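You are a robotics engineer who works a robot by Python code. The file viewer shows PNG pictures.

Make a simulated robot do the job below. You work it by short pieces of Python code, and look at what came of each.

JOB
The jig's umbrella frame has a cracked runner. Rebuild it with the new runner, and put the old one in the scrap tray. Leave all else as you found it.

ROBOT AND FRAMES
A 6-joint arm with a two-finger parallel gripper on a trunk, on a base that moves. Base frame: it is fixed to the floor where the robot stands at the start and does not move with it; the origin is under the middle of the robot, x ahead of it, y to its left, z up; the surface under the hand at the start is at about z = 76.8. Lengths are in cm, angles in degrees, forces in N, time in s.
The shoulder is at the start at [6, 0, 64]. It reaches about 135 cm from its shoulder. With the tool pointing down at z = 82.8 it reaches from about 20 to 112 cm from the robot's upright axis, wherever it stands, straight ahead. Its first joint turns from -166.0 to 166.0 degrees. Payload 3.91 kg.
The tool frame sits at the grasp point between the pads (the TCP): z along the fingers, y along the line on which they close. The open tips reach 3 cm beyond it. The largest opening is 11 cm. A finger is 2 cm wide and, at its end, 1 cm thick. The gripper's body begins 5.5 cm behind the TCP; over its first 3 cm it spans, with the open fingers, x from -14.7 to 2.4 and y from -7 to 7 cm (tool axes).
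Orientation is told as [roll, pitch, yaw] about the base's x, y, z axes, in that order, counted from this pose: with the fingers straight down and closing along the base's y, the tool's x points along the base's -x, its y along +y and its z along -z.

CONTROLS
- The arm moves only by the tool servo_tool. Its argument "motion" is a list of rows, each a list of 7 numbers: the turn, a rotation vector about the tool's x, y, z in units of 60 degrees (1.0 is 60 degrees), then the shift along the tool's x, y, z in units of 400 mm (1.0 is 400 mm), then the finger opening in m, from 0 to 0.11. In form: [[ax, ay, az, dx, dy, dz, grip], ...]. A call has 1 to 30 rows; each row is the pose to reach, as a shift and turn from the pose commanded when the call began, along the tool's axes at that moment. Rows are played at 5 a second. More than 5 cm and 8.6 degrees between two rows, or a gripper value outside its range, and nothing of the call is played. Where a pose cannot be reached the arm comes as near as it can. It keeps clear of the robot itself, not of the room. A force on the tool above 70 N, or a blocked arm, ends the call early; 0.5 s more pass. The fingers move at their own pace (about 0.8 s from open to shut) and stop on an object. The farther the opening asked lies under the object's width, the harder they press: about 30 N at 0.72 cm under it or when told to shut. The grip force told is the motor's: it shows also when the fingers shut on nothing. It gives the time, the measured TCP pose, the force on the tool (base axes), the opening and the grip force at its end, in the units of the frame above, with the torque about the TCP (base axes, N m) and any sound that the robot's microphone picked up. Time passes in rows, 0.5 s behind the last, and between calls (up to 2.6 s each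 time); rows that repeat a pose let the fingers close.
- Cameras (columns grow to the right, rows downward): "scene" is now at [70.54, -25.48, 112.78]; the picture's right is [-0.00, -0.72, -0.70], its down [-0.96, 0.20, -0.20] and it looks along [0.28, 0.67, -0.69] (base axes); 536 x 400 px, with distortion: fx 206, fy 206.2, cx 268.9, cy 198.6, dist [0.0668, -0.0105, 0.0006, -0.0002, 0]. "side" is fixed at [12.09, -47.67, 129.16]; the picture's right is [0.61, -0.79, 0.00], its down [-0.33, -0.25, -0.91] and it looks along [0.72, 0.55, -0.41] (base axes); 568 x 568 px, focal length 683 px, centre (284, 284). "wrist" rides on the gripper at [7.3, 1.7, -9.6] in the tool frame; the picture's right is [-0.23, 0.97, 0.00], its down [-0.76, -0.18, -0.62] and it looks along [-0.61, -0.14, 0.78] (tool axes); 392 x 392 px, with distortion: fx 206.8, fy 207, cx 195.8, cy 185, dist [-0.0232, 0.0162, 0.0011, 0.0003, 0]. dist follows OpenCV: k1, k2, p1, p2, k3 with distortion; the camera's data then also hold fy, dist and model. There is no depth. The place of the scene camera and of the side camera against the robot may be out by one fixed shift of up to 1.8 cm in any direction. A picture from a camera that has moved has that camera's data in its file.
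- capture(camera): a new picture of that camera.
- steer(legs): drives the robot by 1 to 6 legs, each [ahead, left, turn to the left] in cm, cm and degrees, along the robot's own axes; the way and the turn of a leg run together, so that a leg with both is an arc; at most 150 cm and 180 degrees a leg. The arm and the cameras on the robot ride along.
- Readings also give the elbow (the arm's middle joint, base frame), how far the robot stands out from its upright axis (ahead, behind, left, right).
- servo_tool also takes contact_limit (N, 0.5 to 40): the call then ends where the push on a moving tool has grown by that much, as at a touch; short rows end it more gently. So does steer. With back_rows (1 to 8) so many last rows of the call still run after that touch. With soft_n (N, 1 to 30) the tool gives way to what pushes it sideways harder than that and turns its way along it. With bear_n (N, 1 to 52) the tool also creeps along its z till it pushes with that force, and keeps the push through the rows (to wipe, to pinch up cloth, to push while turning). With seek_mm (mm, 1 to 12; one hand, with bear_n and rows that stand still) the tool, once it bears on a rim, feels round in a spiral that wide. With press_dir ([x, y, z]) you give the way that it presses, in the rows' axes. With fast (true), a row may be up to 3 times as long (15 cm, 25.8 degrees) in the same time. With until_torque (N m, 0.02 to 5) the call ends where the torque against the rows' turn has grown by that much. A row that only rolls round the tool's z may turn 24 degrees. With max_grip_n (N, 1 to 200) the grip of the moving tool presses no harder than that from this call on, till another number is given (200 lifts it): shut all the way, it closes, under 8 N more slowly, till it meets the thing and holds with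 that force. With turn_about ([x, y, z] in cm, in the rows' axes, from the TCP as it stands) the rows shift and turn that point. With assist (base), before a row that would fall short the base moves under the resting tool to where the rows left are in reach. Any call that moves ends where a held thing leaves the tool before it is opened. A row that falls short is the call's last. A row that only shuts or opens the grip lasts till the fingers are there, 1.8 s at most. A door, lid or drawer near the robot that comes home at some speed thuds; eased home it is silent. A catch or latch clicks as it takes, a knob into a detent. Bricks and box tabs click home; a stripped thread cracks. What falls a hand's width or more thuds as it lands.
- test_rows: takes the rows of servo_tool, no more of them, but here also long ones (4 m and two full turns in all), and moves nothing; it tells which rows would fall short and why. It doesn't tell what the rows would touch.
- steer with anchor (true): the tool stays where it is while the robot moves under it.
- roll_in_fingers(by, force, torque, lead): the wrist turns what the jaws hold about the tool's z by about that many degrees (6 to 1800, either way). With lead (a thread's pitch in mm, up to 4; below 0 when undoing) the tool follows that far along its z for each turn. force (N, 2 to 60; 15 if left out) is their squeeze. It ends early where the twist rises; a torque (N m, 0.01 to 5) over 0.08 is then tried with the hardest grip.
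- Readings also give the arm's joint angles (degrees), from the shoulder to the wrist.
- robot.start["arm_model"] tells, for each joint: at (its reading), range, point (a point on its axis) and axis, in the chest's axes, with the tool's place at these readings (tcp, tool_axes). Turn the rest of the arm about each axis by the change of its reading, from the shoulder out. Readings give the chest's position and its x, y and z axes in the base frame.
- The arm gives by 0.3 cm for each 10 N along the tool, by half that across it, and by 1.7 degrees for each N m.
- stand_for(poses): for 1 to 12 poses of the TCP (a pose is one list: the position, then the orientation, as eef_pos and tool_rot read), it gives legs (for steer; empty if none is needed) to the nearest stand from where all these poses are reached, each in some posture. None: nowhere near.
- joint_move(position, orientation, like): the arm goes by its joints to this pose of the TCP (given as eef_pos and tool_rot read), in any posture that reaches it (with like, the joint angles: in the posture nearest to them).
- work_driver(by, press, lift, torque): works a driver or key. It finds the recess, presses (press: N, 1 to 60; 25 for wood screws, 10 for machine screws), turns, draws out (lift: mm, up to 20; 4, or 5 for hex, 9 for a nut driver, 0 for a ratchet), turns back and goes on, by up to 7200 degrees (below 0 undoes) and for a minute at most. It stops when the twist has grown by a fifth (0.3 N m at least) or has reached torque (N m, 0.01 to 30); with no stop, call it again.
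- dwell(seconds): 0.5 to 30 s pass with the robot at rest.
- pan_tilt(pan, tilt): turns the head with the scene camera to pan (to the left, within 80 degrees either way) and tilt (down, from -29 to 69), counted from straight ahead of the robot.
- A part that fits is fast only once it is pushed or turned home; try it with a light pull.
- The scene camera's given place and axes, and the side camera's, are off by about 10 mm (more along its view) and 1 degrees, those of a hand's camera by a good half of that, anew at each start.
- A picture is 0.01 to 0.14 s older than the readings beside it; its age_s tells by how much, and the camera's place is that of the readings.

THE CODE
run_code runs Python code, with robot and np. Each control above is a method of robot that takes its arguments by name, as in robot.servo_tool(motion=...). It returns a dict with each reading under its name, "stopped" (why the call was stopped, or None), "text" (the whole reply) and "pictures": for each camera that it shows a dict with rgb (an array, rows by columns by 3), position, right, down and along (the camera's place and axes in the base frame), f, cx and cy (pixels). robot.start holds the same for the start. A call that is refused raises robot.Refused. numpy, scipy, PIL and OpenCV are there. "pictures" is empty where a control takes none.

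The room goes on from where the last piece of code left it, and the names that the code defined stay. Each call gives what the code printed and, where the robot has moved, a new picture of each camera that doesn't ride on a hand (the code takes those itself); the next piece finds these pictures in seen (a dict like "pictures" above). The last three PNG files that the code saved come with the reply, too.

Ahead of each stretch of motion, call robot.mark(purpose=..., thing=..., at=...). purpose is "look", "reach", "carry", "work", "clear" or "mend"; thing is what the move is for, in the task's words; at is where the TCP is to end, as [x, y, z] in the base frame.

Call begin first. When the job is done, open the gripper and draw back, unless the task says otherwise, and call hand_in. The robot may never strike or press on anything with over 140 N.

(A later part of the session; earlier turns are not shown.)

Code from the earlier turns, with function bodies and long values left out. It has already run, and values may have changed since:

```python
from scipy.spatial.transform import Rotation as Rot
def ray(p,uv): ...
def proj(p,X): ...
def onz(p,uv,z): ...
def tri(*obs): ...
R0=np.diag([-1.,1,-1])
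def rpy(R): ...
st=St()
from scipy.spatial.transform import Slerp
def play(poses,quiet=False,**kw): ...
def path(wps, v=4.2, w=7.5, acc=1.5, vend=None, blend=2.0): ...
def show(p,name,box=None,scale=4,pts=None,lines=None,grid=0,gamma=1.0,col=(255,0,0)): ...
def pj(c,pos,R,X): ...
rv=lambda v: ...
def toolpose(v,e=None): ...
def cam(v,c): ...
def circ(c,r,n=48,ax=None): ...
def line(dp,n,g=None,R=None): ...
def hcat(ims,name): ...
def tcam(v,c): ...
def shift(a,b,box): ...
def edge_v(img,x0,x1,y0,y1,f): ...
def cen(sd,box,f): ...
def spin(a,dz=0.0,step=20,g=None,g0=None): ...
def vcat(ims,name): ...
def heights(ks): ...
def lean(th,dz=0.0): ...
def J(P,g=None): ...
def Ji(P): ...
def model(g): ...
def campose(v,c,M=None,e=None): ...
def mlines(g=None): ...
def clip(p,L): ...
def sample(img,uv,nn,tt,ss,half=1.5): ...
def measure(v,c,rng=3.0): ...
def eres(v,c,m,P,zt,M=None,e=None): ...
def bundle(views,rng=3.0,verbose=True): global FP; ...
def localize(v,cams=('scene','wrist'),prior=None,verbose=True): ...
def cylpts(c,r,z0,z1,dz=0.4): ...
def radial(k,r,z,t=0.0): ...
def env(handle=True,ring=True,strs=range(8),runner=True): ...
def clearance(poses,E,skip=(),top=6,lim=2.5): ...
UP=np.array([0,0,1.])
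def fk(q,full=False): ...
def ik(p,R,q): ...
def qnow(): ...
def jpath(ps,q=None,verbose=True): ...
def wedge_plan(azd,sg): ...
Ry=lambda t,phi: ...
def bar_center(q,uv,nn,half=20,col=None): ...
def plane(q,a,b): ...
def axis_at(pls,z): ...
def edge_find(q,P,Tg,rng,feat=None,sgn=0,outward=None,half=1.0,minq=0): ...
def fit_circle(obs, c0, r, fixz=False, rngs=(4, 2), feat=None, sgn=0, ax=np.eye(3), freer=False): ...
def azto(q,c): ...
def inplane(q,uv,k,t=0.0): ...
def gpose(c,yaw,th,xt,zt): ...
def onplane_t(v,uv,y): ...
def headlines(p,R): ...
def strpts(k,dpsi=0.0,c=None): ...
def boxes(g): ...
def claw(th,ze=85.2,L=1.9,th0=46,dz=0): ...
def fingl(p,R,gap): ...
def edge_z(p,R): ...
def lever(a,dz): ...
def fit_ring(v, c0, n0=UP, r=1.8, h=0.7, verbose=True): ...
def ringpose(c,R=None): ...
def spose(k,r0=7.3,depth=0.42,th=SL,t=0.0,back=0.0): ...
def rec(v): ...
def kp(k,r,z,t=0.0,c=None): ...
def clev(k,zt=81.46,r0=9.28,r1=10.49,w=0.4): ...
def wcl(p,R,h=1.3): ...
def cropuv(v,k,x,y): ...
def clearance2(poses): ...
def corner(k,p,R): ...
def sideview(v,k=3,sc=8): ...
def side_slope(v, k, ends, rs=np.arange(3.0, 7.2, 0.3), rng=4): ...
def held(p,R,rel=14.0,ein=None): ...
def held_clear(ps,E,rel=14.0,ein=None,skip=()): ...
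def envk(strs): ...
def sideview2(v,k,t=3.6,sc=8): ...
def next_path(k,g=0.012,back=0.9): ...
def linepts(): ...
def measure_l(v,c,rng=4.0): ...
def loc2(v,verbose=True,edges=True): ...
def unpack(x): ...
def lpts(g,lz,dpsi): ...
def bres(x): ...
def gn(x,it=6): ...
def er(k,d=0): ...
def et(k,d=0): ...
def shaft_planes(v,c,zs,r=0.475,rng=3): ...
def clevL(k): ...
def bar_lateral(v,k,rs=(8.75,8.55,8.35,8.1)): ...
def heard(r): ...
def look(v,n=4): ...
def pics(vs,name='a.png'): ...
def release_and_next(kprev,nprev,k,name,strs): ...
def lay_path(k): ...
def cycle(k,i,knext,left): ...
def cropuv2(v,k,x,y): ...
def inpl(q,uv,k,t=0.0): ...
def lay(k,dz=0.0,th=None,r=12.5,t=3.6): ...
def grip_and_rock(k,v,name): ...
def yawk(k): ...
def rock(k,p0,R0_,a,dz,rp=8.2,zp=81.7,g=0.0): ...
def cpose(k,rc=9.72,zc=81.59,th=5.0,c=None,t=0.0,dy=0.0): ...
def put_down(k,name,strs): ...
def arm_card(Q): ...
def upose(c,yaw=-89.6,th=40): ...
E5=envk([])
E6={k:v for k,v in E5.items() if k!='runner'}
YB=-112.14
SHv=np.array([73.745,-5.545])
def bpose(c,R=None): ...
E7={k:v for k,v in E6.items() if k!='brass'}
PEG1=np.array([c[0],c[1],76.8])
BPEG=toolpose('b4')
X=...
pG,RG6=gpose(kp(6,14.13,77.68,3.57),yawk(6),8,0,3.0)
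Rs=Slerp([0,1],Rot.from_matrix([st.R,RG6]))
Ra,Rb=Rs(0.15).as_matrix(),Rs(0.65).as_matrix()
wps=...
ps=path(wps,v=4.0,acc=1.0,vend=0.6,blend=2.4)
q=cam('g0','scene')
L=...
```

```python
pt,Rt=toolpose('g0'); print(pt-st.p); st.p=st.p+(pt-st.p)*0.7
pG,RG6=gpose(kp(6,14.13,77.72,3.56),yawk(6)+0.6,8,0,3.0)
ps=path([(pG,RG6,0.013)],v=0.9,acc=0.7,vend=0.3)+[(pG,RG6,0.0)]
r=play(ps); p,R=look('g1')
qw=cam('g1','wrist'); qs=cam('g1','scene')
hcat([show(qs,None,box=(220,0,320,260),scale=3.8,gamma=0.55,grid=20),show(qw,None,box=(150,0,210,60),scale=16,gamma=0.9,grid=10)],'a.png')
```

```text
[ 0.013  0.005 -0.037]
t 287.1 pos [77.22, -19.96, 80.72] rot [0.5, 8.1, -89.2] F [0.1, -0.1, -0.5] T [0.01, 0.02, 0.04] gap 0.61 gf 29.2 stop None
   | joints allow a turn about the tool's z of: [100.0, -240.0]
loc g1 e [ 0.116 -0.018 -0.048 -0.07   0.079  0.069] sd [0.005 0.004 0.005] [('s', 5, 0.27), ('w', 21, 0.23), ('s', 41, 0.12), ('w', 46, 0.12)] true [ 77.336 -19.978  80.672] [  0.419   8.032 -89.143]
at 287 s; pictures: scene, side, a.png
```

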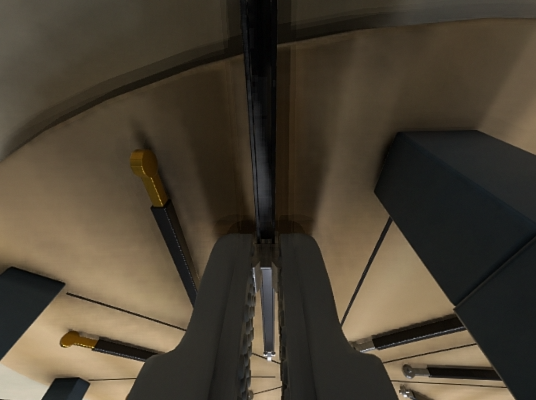

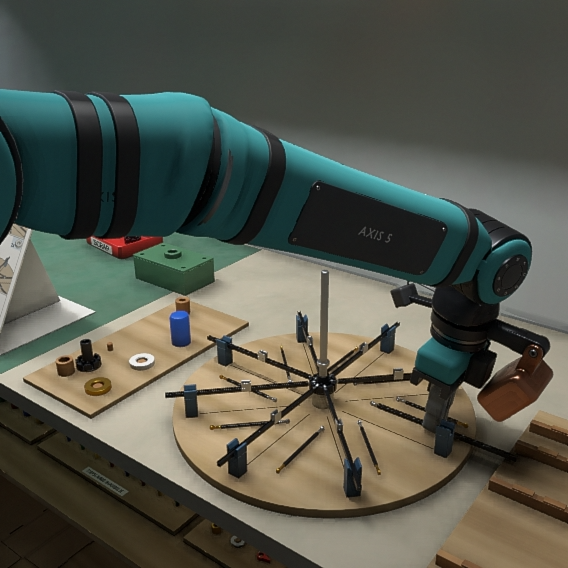

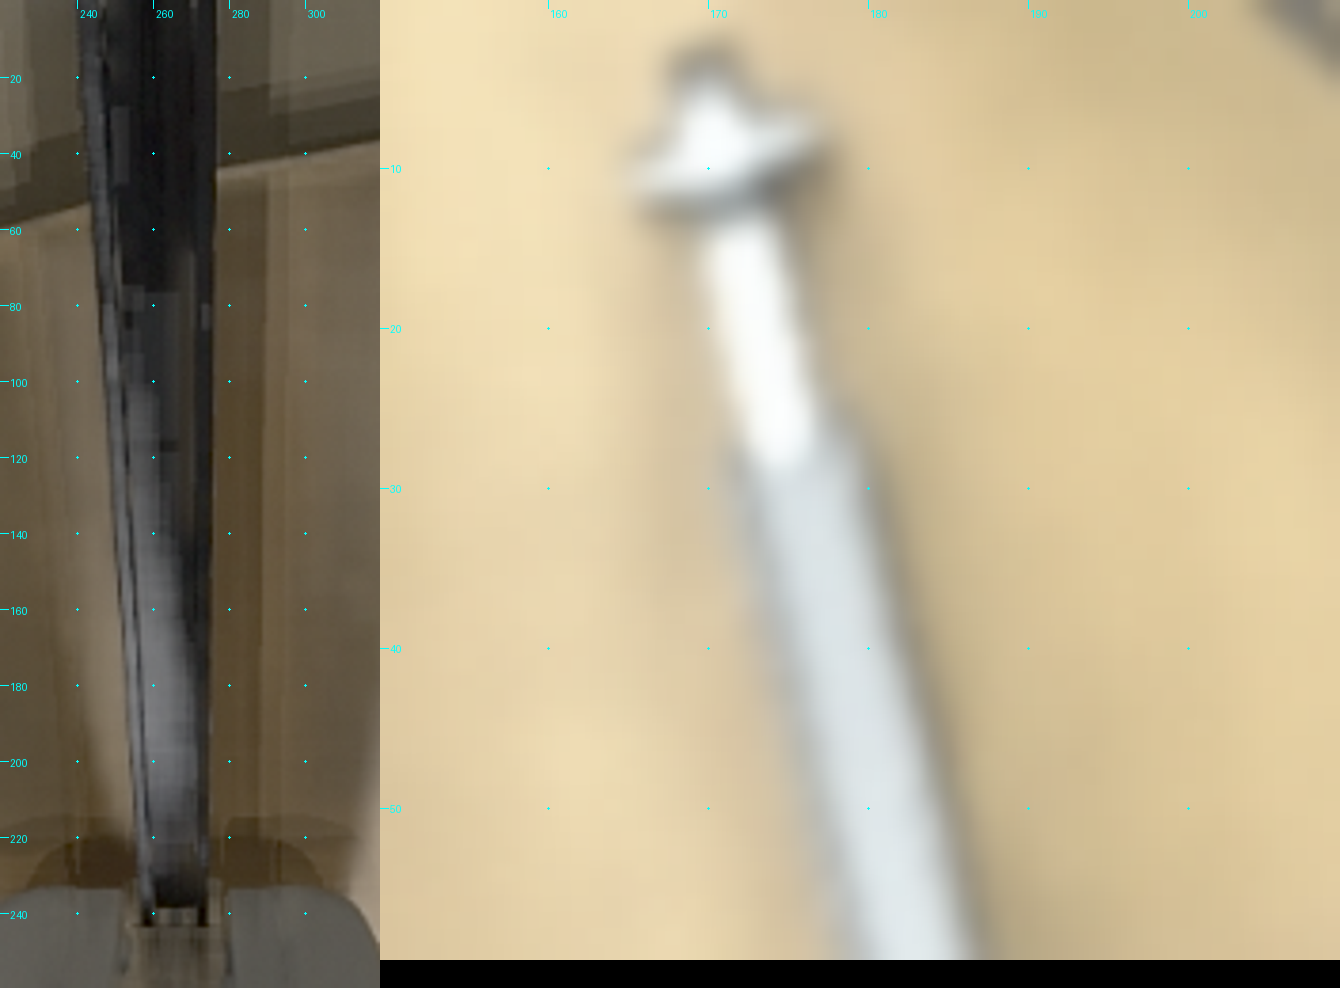

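```python
show(qs,'a.png',box=(252,338,288,374),scale=22,gamma=0.7,grid=5)
```

```text
at 287 s; pictures: a.png
```

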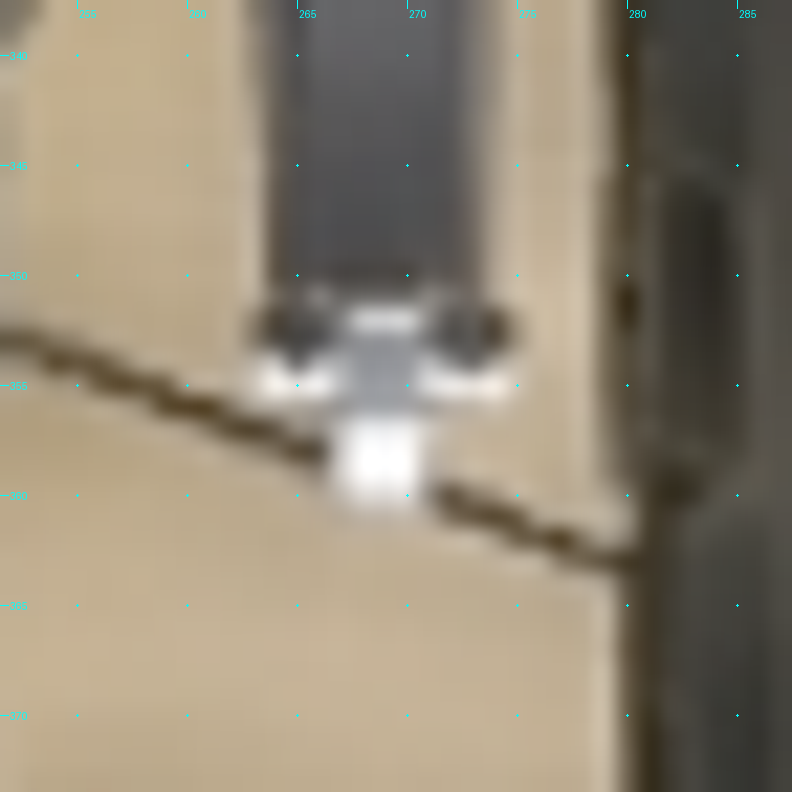

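```python
X,e=tri((qs,(268.9,353.7)),(qw,(171.2,9.7))); v=X-np.r_[SHv,0]; print(v@er(6),v@et(6),X[2],e)
p,R=toolpose('g1'); ROOT=R.T@(X-p); print(ROOT)
c1,w=bar_center(qs,(259,60),(1,0),half=24); Y=onz(qs,c1,77.62); v=Y-np.r_[SHv,0]; print('outer',v@er(6),v@et(6),w)
dirw=(Y-X); dirw[2]=0; dirw/=np.linalg.norm(dirw); RDIR=R.T@dirw; RUP=R.T@UP; print(RDIR,np.degrees(np.arctan2(dirw@et(6),dirw@er(6))))
def frame_to(root,d):
    d=d/np.linalg.norm(d); n=np.cross(UP,d); n/=np.linalg.norm(n); W_=np.c_[d,n,np.cross(d,n)]; nt=np.cross(RUP,RDIR); T_=np.c_[RDIR,nt,np.cross(RDIR,nt)]
    Rr=W_@T_.T; return root-Rr@ROOT,Rr
def ribpose(r,z,t=0.0,tp=0.0):
    post=radial(6,16.5,0.0,tp); root=kp(6,r,z,t); d=post-root; d[2]=0; return frame_to(root,d)
pa,Ra=ribpose(1.55,82.55,-0.03); pb,Rb=ribpose(1.3,81.55,-0.03); print(rpy(Rb),pb)
ps=path([(st.p+[0,0,5.6],st.R,0.0),(pa+er(6)*0.5+[0,0,0.4],Ra,0.0),(pa,Ra,0.0),(ribpose(1.4,81.9,-0.03)[0],Rb,0.0)],v=2.2,acc=0.7,vend=0.3,blend=1.0)
print(len(ps),clearance2(ps)); clearance([(p,R,0.006) for p,R,g in ps],E7,top=6,skip=[('w','shaft')])
for p_,R_,g in ps:
    v=p_+R_@ROOT-np.r_[SHv,0]; print(np.round([v@er(6),v@et(6),v[2]],2),end=' ')
```

```text
5.433827065132333 3.410718573271214 77.52340629366957 [0. 0.]
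[ 8.494 -0.043  4.378]
outer 19.04426138041733 3.5762489867698983 32.75
[-0.99   0.005 -0.14 ] 0.696798226917533
[  0.419   8.032 -89.816] [ 73.764 -15.867  84.698]
11 (2.03, 10)
clear: [((0.75, 0), ('f+', 'disc')), ((0.75, 0), ('f-', 'disc')), ((0.88, 0), ('F-', 'posts')), ((1.4, 1), ('f-', 'posts')), ((1.78, 0), ('f+', 'bench')), ((1.78, 0), ('f-', 'bench'))]
[ 5.53  3.43 77.9 ] [ 5.53  3.43 78.9 ] [ 5.53  3.43 80.53] [ 5.5   3.39 82.52] [ 4.67  2.57 83.09] [ 3.61  1.52 83.03] [ 2.74  0.65 82.99] [ 2.05  0.02 82.91] [ 1.56 -0.03 82.47] [ 1.44 -0.03 82.06] [ 1.4  -0.03 81.9 ]
at 287 s; pictures: none, as the robot has not moved
```

```python
r=play(ps); p,R=look('g2')
def rootpos(p,R): v=p+R@ROOT-np.r_[SHv,0]; return np.array([v@er(6),v@et(6),v[2]])
def postoff(p,R):
    a=p+R@ROOT; d=R@RDIR; X=a+d*15.3; return (X-radial(6,16.5,0.0))@et(6),X[2]
print(rootpos(p,R),postoff(p,R))
qs,qw=cam('g2','scene'),cam('g2','wrist'); L=[np.array([kp(6,r_,80.9,t) for r_,t in[(1.45,-.2),(1.78,-.2),(1.78,.2),(1.45,.2)]]),circ((*SHv,80.9),1.78)]
c=proj(qs,np.array([kp(6,1.5,81)]))[0]; cw=proj(qw,np.array([kp(6,1.5,81)]))[0]; print(c,cw)
hcat([show(qs,None,box=(c[0]-30,c[1]-35,c[0]+30,c[1]+35),scale=12,gamma=0.5,lines=L,pts=[p+R@ROOT]),show(qw,None,box=(cw[0]-40,0,cw[0]+40,70),scale=12,gamma=0.6,lines=L,pts=[p+R@ROOT])],'a.png')
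show(qs,'b.png',scale=2,gamma=0.6)
```

```text
t 289.7 pos [73.79, -15.89, 85.03] rot [0.5, 8.1, -89.7] F [-1.1, -0.2, 0.1] T [-0.04, 0.02, -0.01] gap 0.61 gf 30.3 stop None
   | joints allow a turn about the tool's z of: [100.0, -240.0]
loc g2 e [-0.014 -0.001  0.099 -0.065  0.027  0.065] sd [0.011 0.006 0.005] [('s', 12, 0.18), ('w', 26, 0.14), ('s', 34, 0.03), ('w', 28, 0.07)] true [ 73.776 -15.891  85.129] [  0.473   8.035 -89.639]
[ 1.324 -0.042 81.981] (np.float64(0.03343191320367315), np.float64(81.98021996441624))
[268.284 331.619] [174.993  17.206]
at 290 s; pictures: scene, side, a.png, b.png
```

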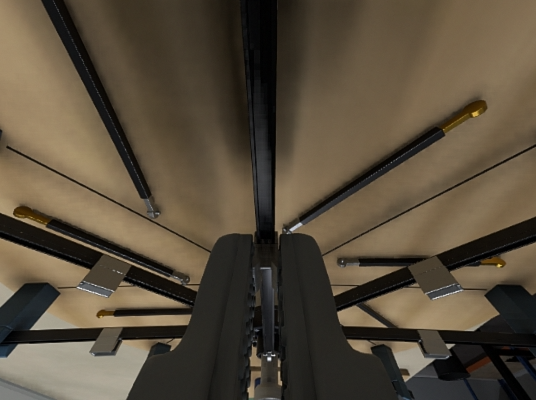

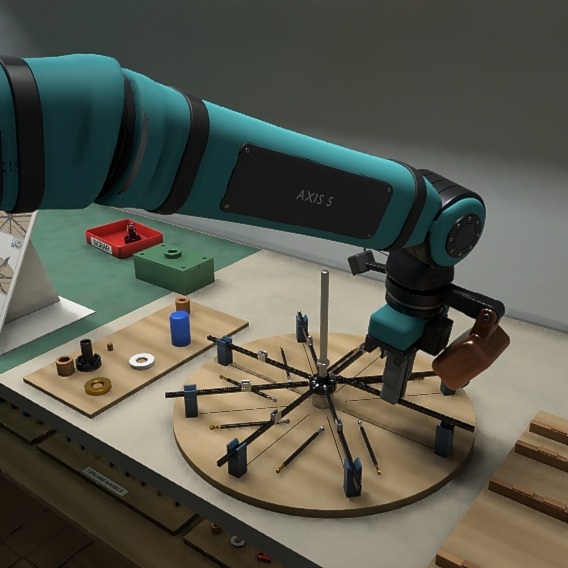

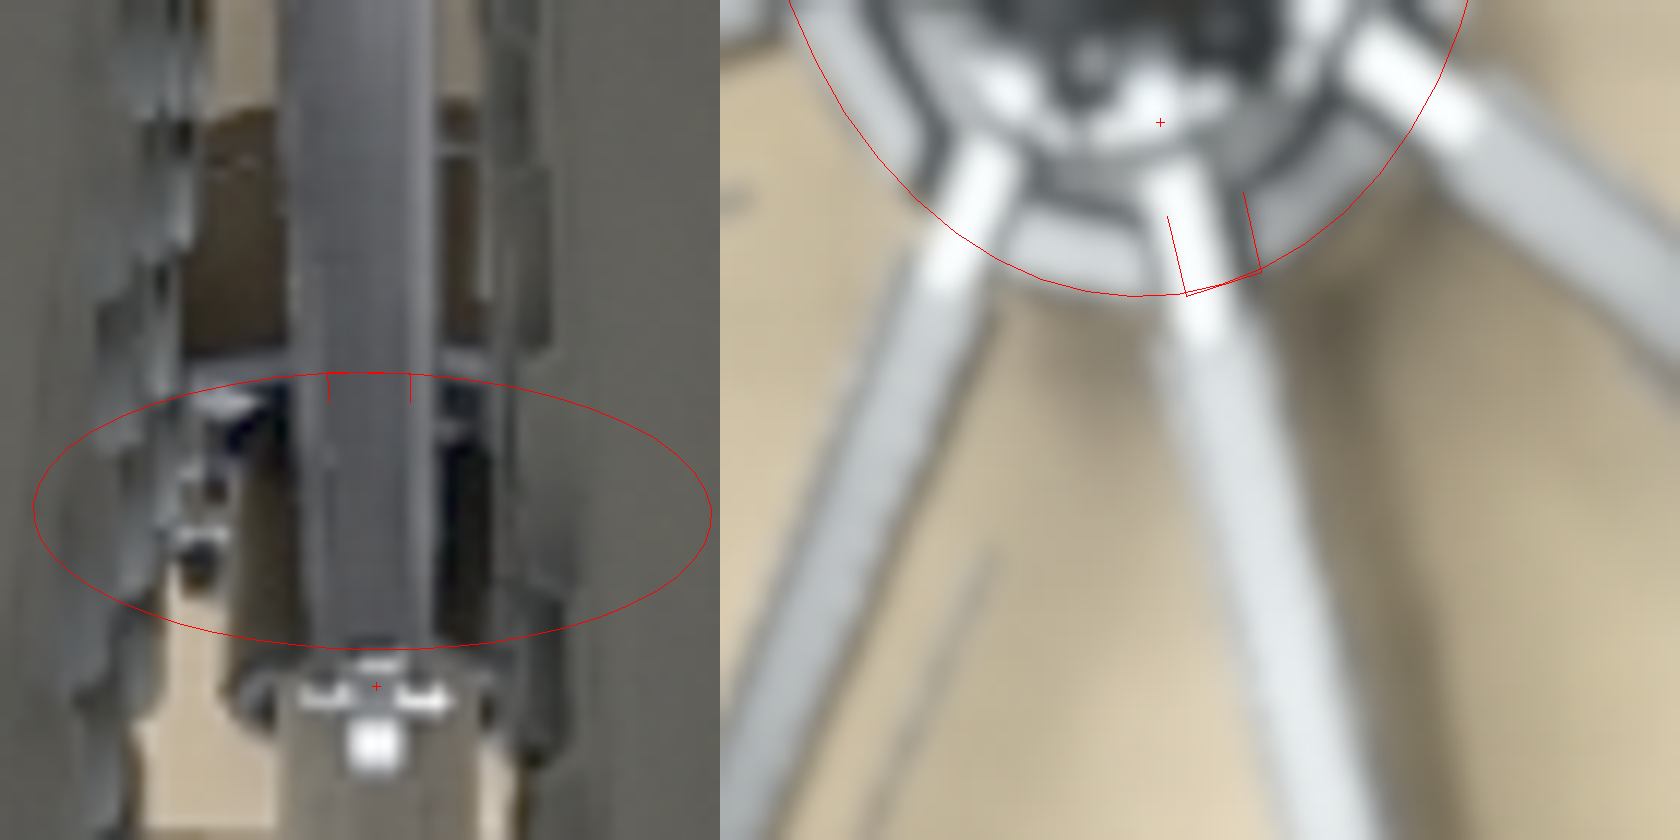

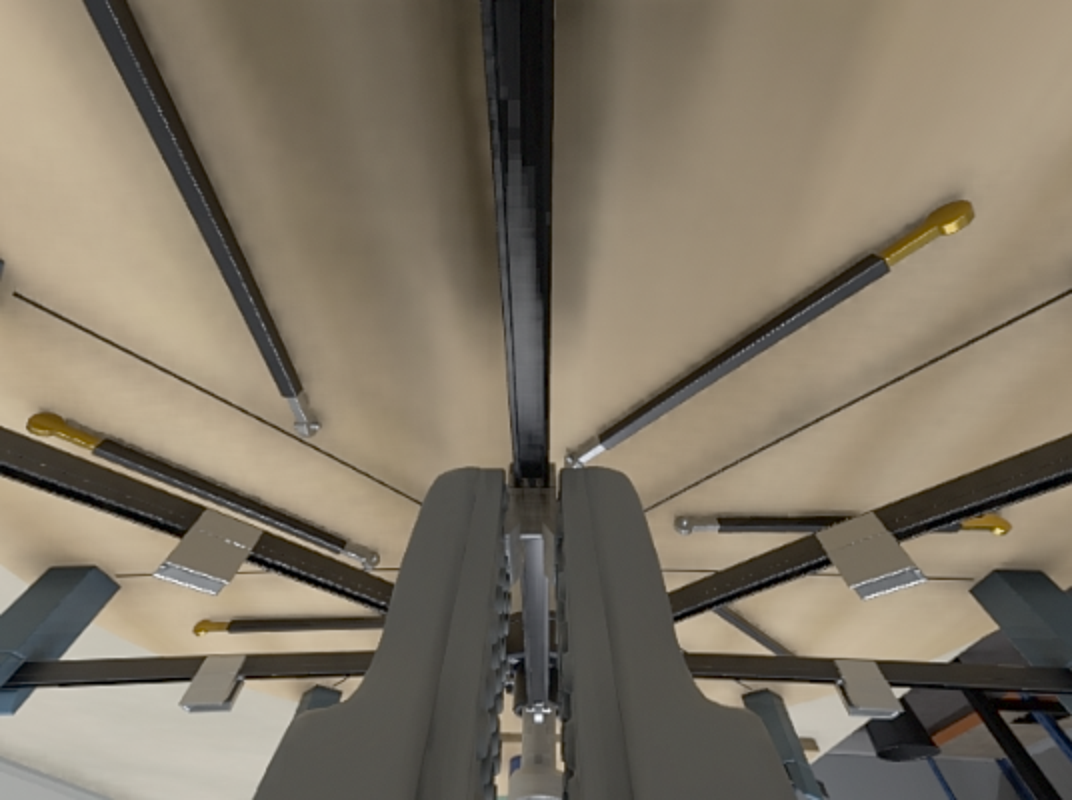

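```python
pt,Rt=toolpose('g2'); c0=st.p.copy(); Rc0=st.R.copy(); print(pt-c0)
base=c0+er(6)*(1.21-1.324)*0.8
zs=[0.45,0.85,1.1,1.28,1.42,1.52]
r=play([(base+[0,0,-d],Rc0,0.0) for d in zs],contact_limit=3)
p,R=look('g3'); print(rootpos(p,R),postoff(p,R))
if r['stopped']: st.p=np.r_[base[:2],c0[2]-(pt[2]-p[2])-0.03]; st.R=Rc0
qs,qw=cam('g3','scene'),cam('g3','wrist')
c=proj(qs,np.array([kp(6,1.5,81)]))[0]; cw=proj(qw,np.array([kp(6,1.5,81)]))[0]
qd=cam('g3','side'); cd=proj(qd,np.array([kp(6,9,80.5)]))[0]
hcat([show(qs,None,box=(c[0]-30,c[1]-35,c[0]+30,c[1]+35),scale=10,gamma=0.5,pts=[p+R@ROOT]),show(qw,None,box=(cw[0]-40,0,cw[0]+40,70),scale=10,gamma=0.6,pts=[p+R@ROOT])],'a.png')
vcat([show(cam(v,'side'),None,box=(cd[0]-90,cd[1]-40,cd[0]+100,cd[1]+50),scale=6.5,gamma=0.7) for v in('s3h','g3')],'b.png')
```

```text
[0.011 0.076 0.081]
t 291.3 pos [73.81, -15.82, 83.54] rot [0.5, 7.9, -89.7] F [-1.0, -0.4, 0.8] T [-0.08, 0.09, -0.01] gap 0.61 gf 30.2 stop None
   | joints allow a turn about the tool's z of: [100.0, -240.0]
loc g3 e [-0.019  0.031  0.019  0.109  0.073  0.056] sd [0.011 0.007 0.005] [('s', 7, 0.18), ('w', 15, 0.14), ('s', 35, 0.08), ('w', 35, 0.1)] true [ 73.791 -15.789  83.559] [  0.427   8.009 -89.655]
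[ 1.223 -0.027 80.407] (np.float64(0.045898373708432465), np.float64(80.4132028282187))
at 291 s; pictures: scene, side, a.png, b.png
```

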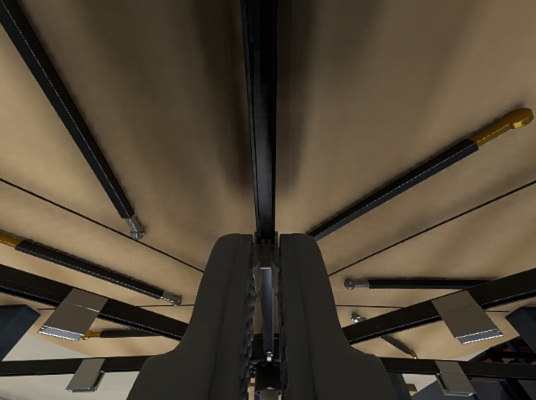

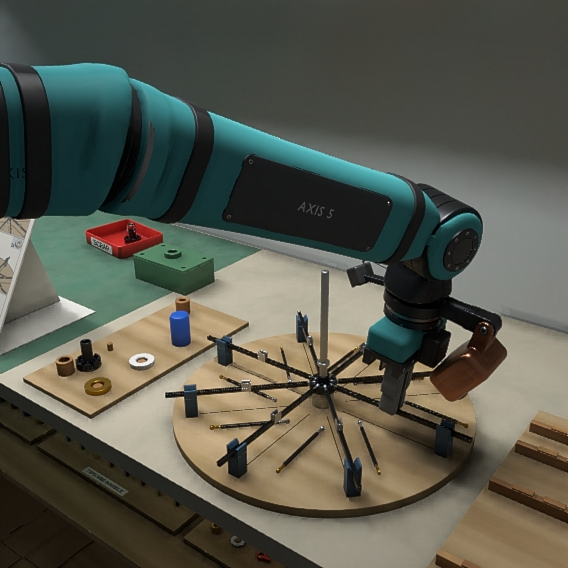

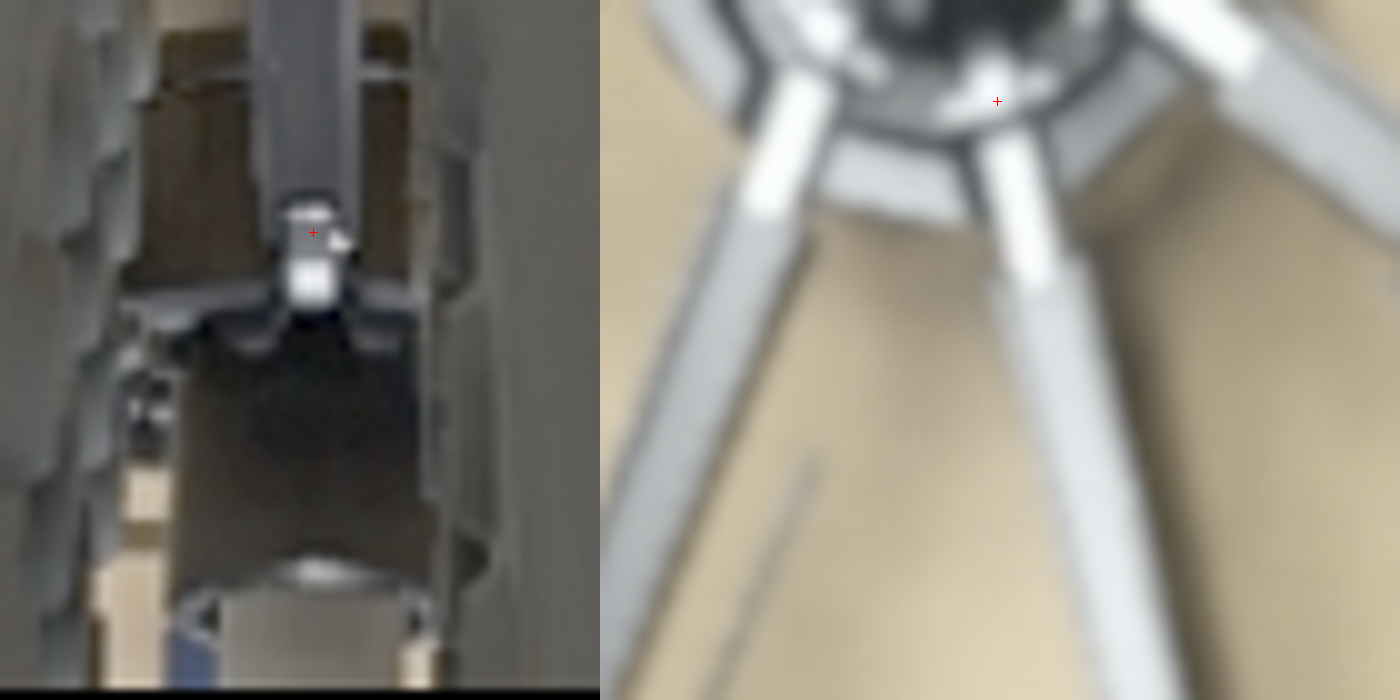

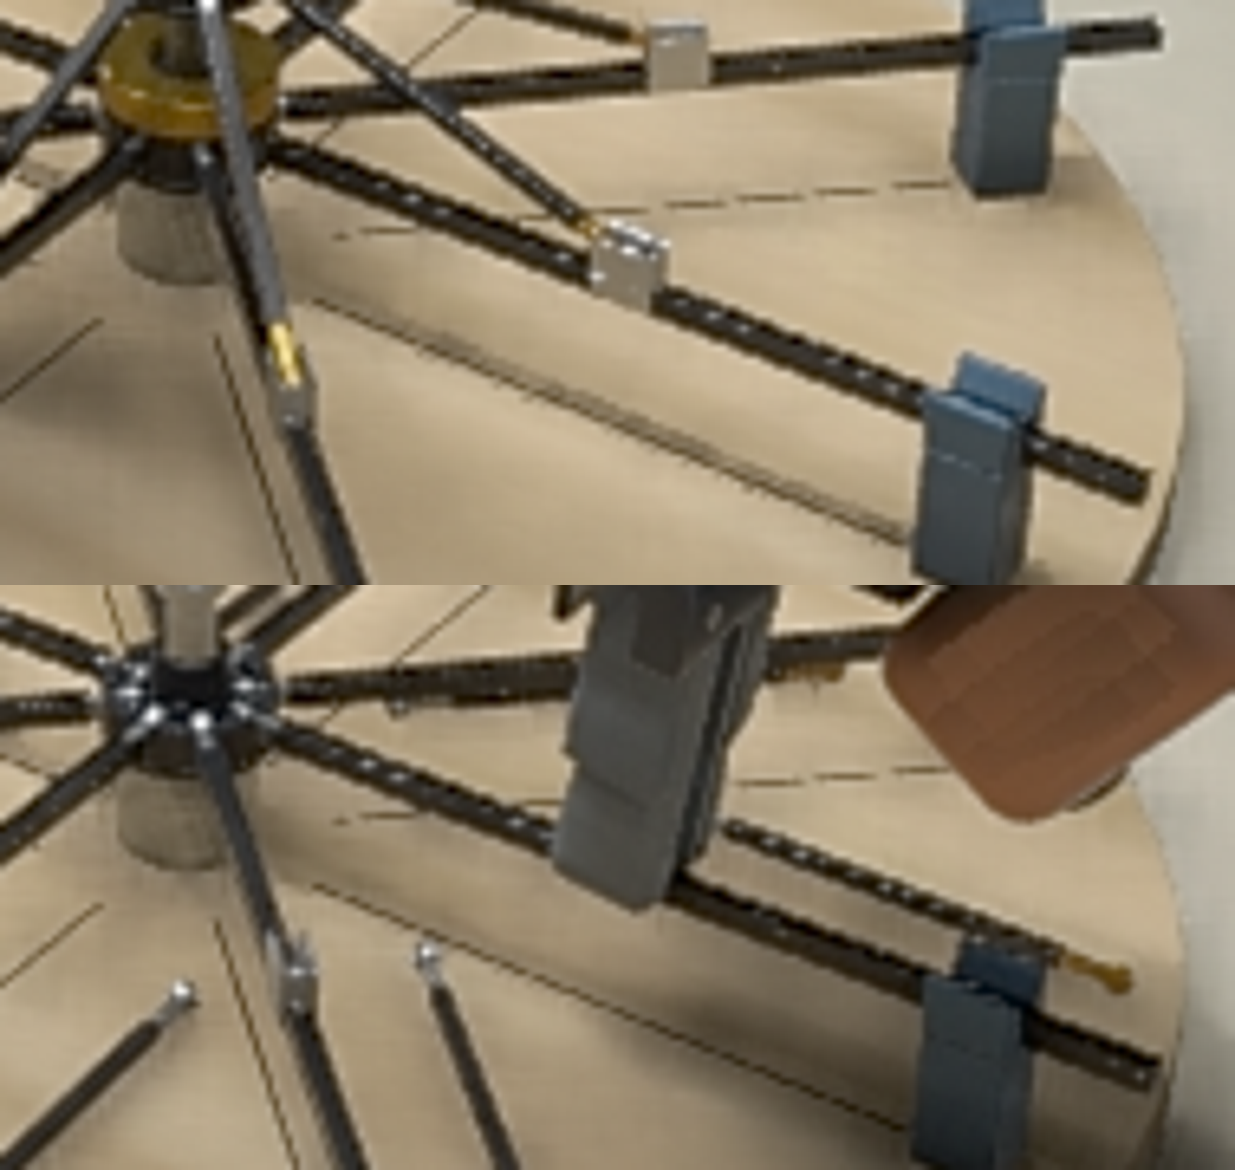

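```python
robot.mark(purpose='clear',thing='rib 6',at=[float(x) for x in st.p+[0,0,3]])
pin=st.p-er(6)*0.05
r=play([(pin,st.R,0.0),(pin,st.R,0.015)],quiet=True); p,R=look('g4'); print(rootpos(p,R),heard(r))
qs,qw=cam('g4','scene'),cam('g4','wrist')
hcat([show(qs,None,box=(c[0]-40,c[1]-105,c[0]+40,c[1]+35),scale=6,gamma=0.5,lines=clevL(6)[:1]),show(qw,None,box=(cw[0]-60,0,cw[0]+60,84),scale=10,gamma=0.6)],'a.png')
vcat([show(cam(v,'side'),None,box=(cd[0]-90,cd[1]-40,cd[0]+100,cd[1]+50),scale=6.5,gamma=0.7) for v in('s3h','g4')],'b.png')
```

```text
loc g4 e [ 0.11   0.045 -0.025 -0.145  0.086  0.11 ] sd [0.011 0.007 0.005] [('s', 13, 0.19), ('w', 15, 0.2), ('s', 27, 0.07), ('w', 34, 0.06)] true [ 73.79  -15.715  83.485] [  0.712   7.956 -89.603]
[ 1.152 -0.013 80.325] []
at 292 s; pictures: scene, side, a.png, b.png
```

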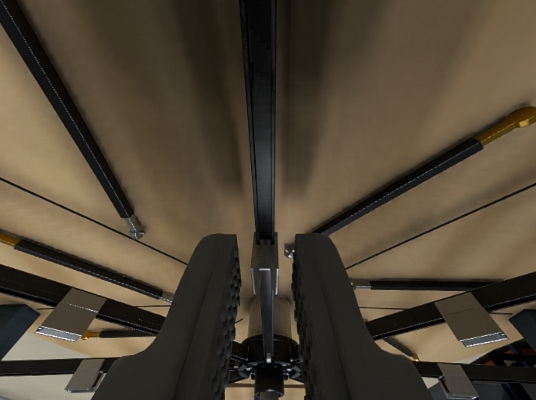

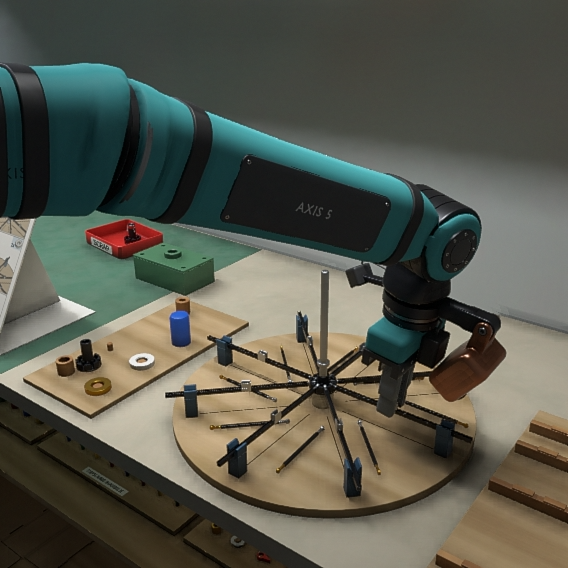

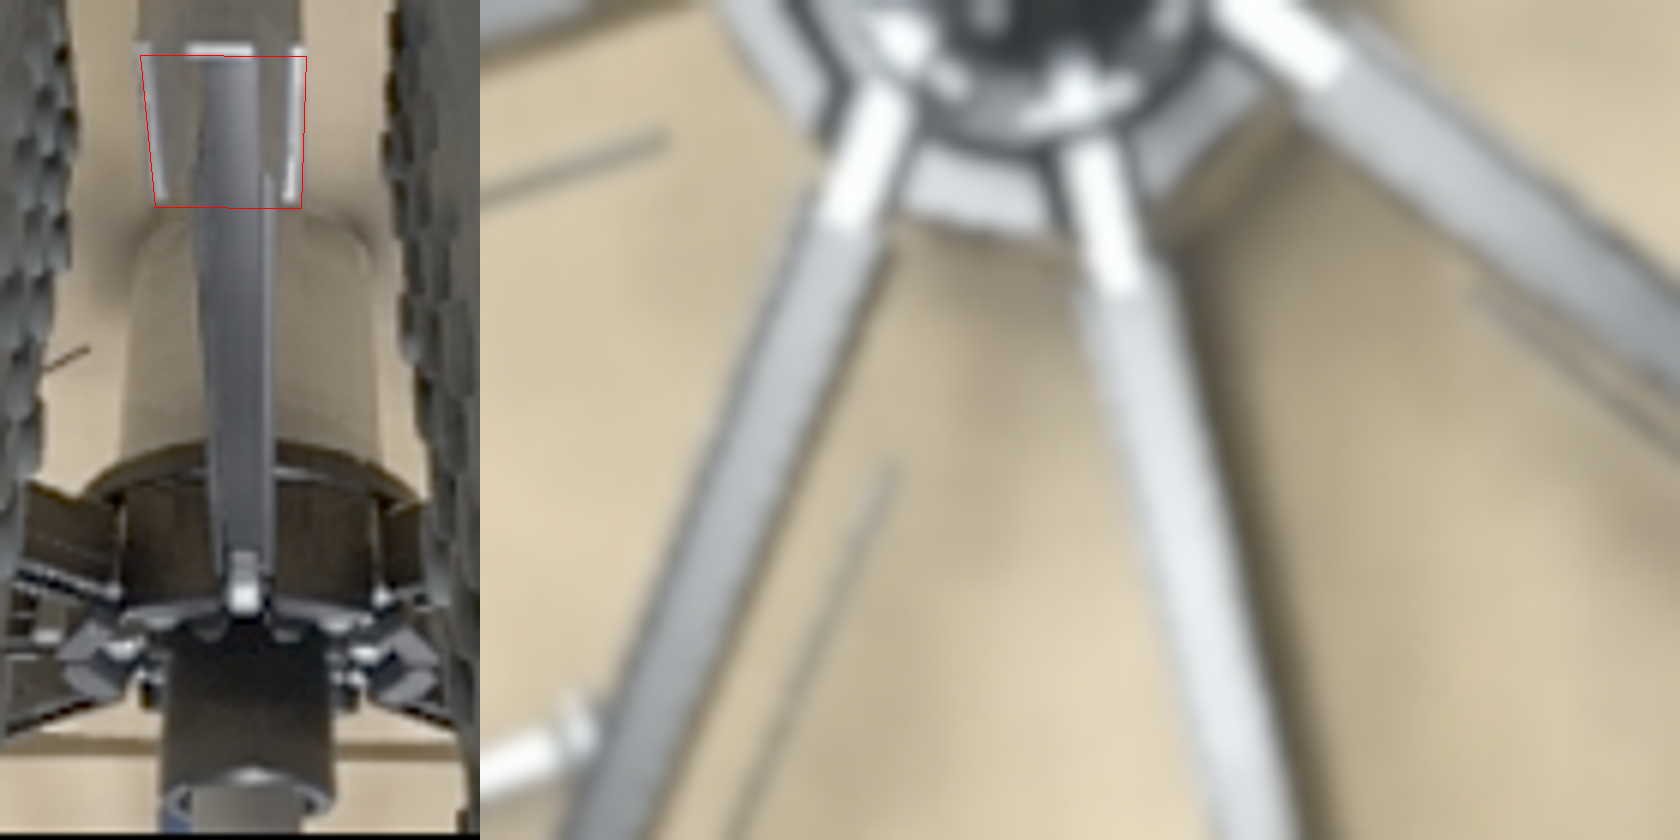

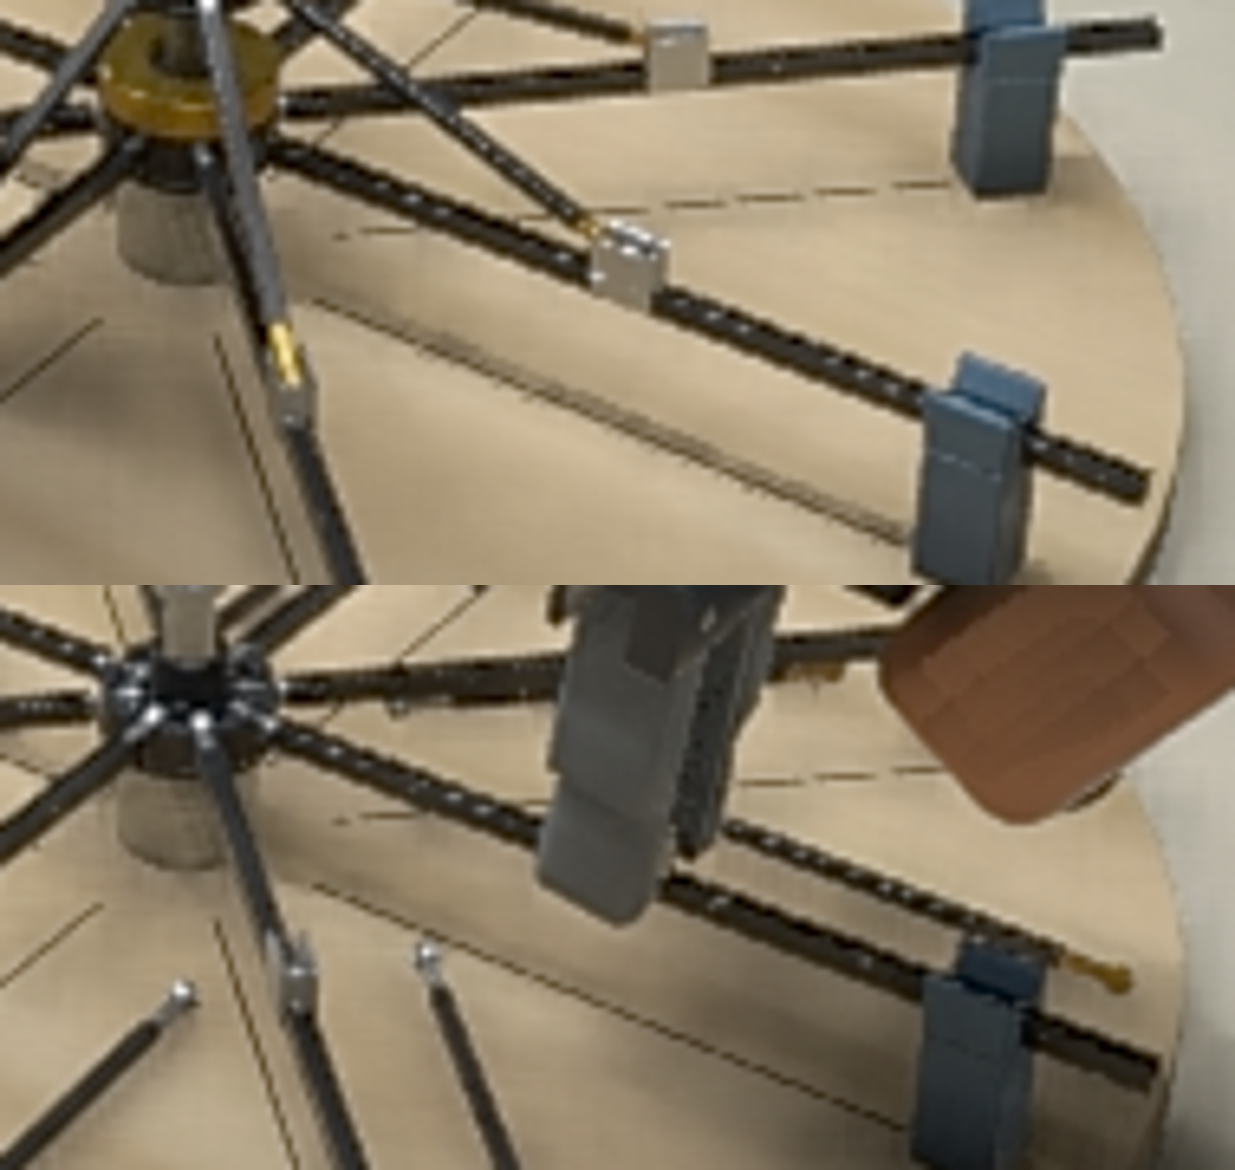

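```python
pt,Rt=toolpose('g4'); st.p=st.p+(pt-st.p)*0.7; st.R=Rt
pP,RP=BPEG; RP=rv([0,0,YB])@rv([0,27,0])@R0
Rs=Slerp([0,1],Rot.from_matrix([st.R,RP])); Ra,Rb=Rs(0.3).as_matrix(),Rs(0.85).as_matrix()
wps=[(st.p+[0,0,3.0],st.R,0.016),(np.array([66.3,-7,89.3])-Ra[:,2]*3,Ra,0.026),(np.array([59.3,18,85.5])-Rb[:,2]*3,Rb,0.044),(pP+[0,0,2.5],RP,0.046),(pP+[0,0,1.1],RP,0.046)]
ps=path(wps,v=4.0,acc=1.0,vend=0.6,blend=2.0)
E8=dict(envk([])); E8.pop('runner'); E8.pop('brass'); E8.update({k:E6[k] for k in('collar','disc','pboard','wring','green','card','bench','shaft')})
print(len(ps),clearance2(ps)); clearance(ps[1:],E8,top=6); Q=jpath(ps)
robot.mark(purpose='mend',thing='brass ring: put it back on the hub',at=[float(x) for x in pP])
r=play(ps); p,R=look('b5'); x=fit_ring('b5',[*PEG1[:2],77.5]); print(p-st.p)
```

```text
18 (1.43, 0)
clear: [((1.1, 0), ('wcam', 'shaft')), ((1.19, 0), ('f-', 'clevis')), ((1.2, 0), ('f+', 'clevis')), ((1.29, 16), ('f-', 'pboard')), ((1.35, 16), ('f+', 'pboard')), ((1.89, 0), ('f-', 'ribs'))]
q end [-14.  -4. 124.  30.  47. 107.] margin [149.  78.  23. 134.  41.  64.] maxstep [4. 3. 3. 2. 3. 4.] min|q5| 47.0
t 296.8 pos [58.31, 20.69, 81.2] rot [0.1, 27.0, -112.4] F [0.8, -0.2, 0.0] T [0.02, -0.01, 0.02] gap 4.52 gf 0.1 stop None
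   | joints allow a turn about the tool's z of: [60.0, -280.0]
loc b5 e [-0.     0.011  0.023  0.042 -0.036  0.075] sd [0.013 0.007 0.015] [('s', 20, 0.1), ('w', 35, 0.21)] true [58.31  20.701 81.223] [   0.119   27.053 -112.317]
ring [58.548 21.306 77.527 -1.089  0.673] 0.49215870147725604 63
[0.065 0.083 0.015]
at 297 s; pictures: scene, side
```

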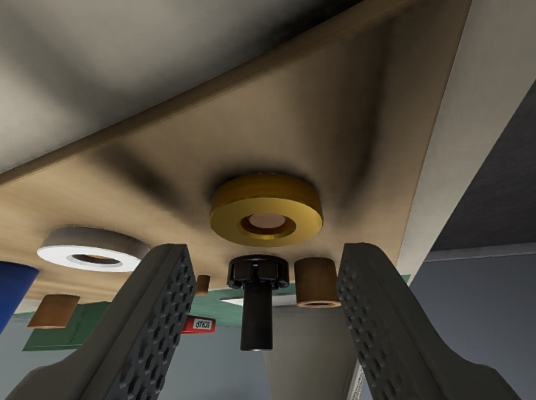

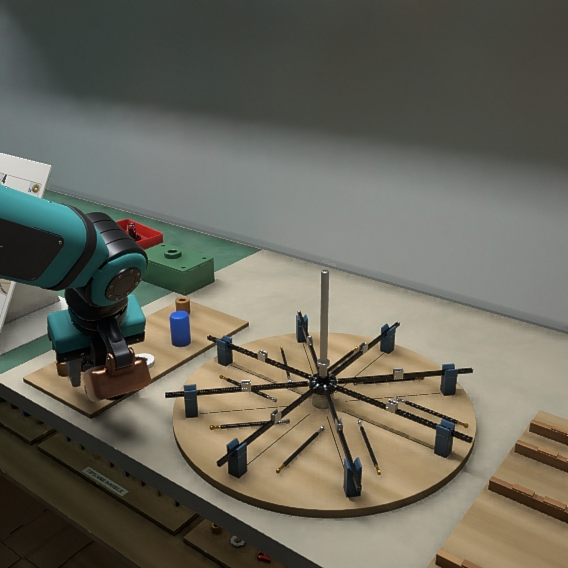

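```python
tgt=st.p+[0,0,-1.12]
ps=path([(tgt,st.R,0.042)],v=0.7,acc=0.6,vend=0.3)+[(tgt,st.R,0.0)]
r=play(ps); p,R=look('b6'); assert 3.35<r['finger_gap']<3.6
x=fit_ring('b6',[58.55,21.31,77.53]); Q=rv([x[3],x[4],0]); BIN=R.T@(x[:3]-0.7*Q[:,2]-p); BN=R.T@Q[:,2]; print(BIN,BN,p-st.p)
RBg=st.R.copy(); OFF=p-st.p
def shaft_top(v):
    q=cam(v,'wrist'); c,r_,e,n=fit_circle([(q,np.arange(0,360,15))],np.r_[SHv,96.0],0.33,fixz=True,freer=True,rngs=(6,3),feat=lambda S:S.mean(2),sgn=-1); return c,r_,e,n
wps=[(st.p+[0,0,3],RBg,0.0),(bpose([65.5,6.5,97.0]),RBg,0.0),(bpose([*SHv,98.6]),RBg,0.0),(bpose([*SHv,96.9]),RBg,0.0)]
ps=path(wps,v=3.8,acc=1.0,vend=0.5,blend=2.0)
clearance([(p,R,0.0345) for p,R,g in ps[1:]],E8,top=4); Q=jpath(ps); print(len(ps),[np.round(p+R@BIN,1) for p,R,g in ps[-6:]])
robot.mark(purpose='mend',thing='brass ring: put it back on the hub',at=[float(x) for x in bpose([*SHv,80.9])])
r=play(ps); p,R=look('b7'); print(p+R@BIN,p-st.p)
qs,qw=cam('b7','scene'),cam('b7','wrist'); L=[circ((*SHv,96),0.49),circ(p+R@BIN,0.84)]
print(shaft_planes('b7','scene',(93,94,95),.49).round(3))
hcat([show(qs,None,box=(160,60,380,320),scale=3.4,lines=L,gamma=0.7),show(qw,None,box=(150,100,270,220),scale=7.3,lines=L)],'a.png')
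```

```text
t 298.4 pos [58.41, 20.66, 80.1] rot [-0.2, 26.9, -112.4] F [0.3, 0.0, 0.0] T [0.02, 0.01, 0.03] gap 3.42 gf 30.1 stop None
   | joints allow a turn about the tool's z of: [60.0, -280.0]
loc b6 e [-0.059 -0.062 -0.009 -0.05  -0.068  0.   ] sd [0.014 0.007 0.012] [('s', 24, 0.18), ('w', 31, 0.31)] true [58.351 20.598 80.091] [  -0.108   26.88  -112.358]
ring [58.619 21.267 77.549  0.635 -0.173] 0.33714498838101126 56
[-0.816 -0.002  3.221] [ 0.442 -0.    -0.897] [ 0.106 -0.021  0.003]
clear: [((1.63, 15), ('f+', 'shaft')), ((1.64, 15), ('f-', 'shaft')), ((2.3, 0), ('f+', 'pboard')), ((2.34, 0), ('f-', 'pboard'))]
q end [13.  6. 93. 27. 78. 94.] margin [150.  79.  22. 133.  36.  64.] maxstep [3. 2. 4. 1. 4. 2.] min|q5| 46.0
17 [array([71.1, -1.6, 98.1]), array([72.3, -3.5, 98.3]), array([73.3, -5. , 98.5]), array([73.7, -5.5, 98. ]), array([73.7, -5.5, 97.2]), array([73.7, -5.5, 96.9])]
t 302.8 pos [73.54, -6.34, 100.16] rot [0.0, 27.0, -112.4] F [1.2, 0.1, 0.0] T [0.0, 0.01, 0.03] gap 3.42 gf 30.5 stop None
   | joints allow a turn about the tool's z of: [70.0, -260.0]
loc b7 e [ 0.003 -0.078  0.016  0.044  0.136  0.029] sd [0.037 0.02  0.01 ] [('s', 107, 0.1), ('w', 112, 0.11), ('s', 3, 0.32)] true [ 73.543  -6.418 100.176] [  -0.159   26.989 -112.444]
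[73.813 -5.735 96.935] [ 0.073 -0.191  0.035]
[[93.     0.011  0.489 -0.924  0.382]
 [94.     0.012  0.484 -0.924  0.382]
 [95.     0.001  0.506 -0.924  0.382]]
at 303 s; pictures: scene, side, a.png
```

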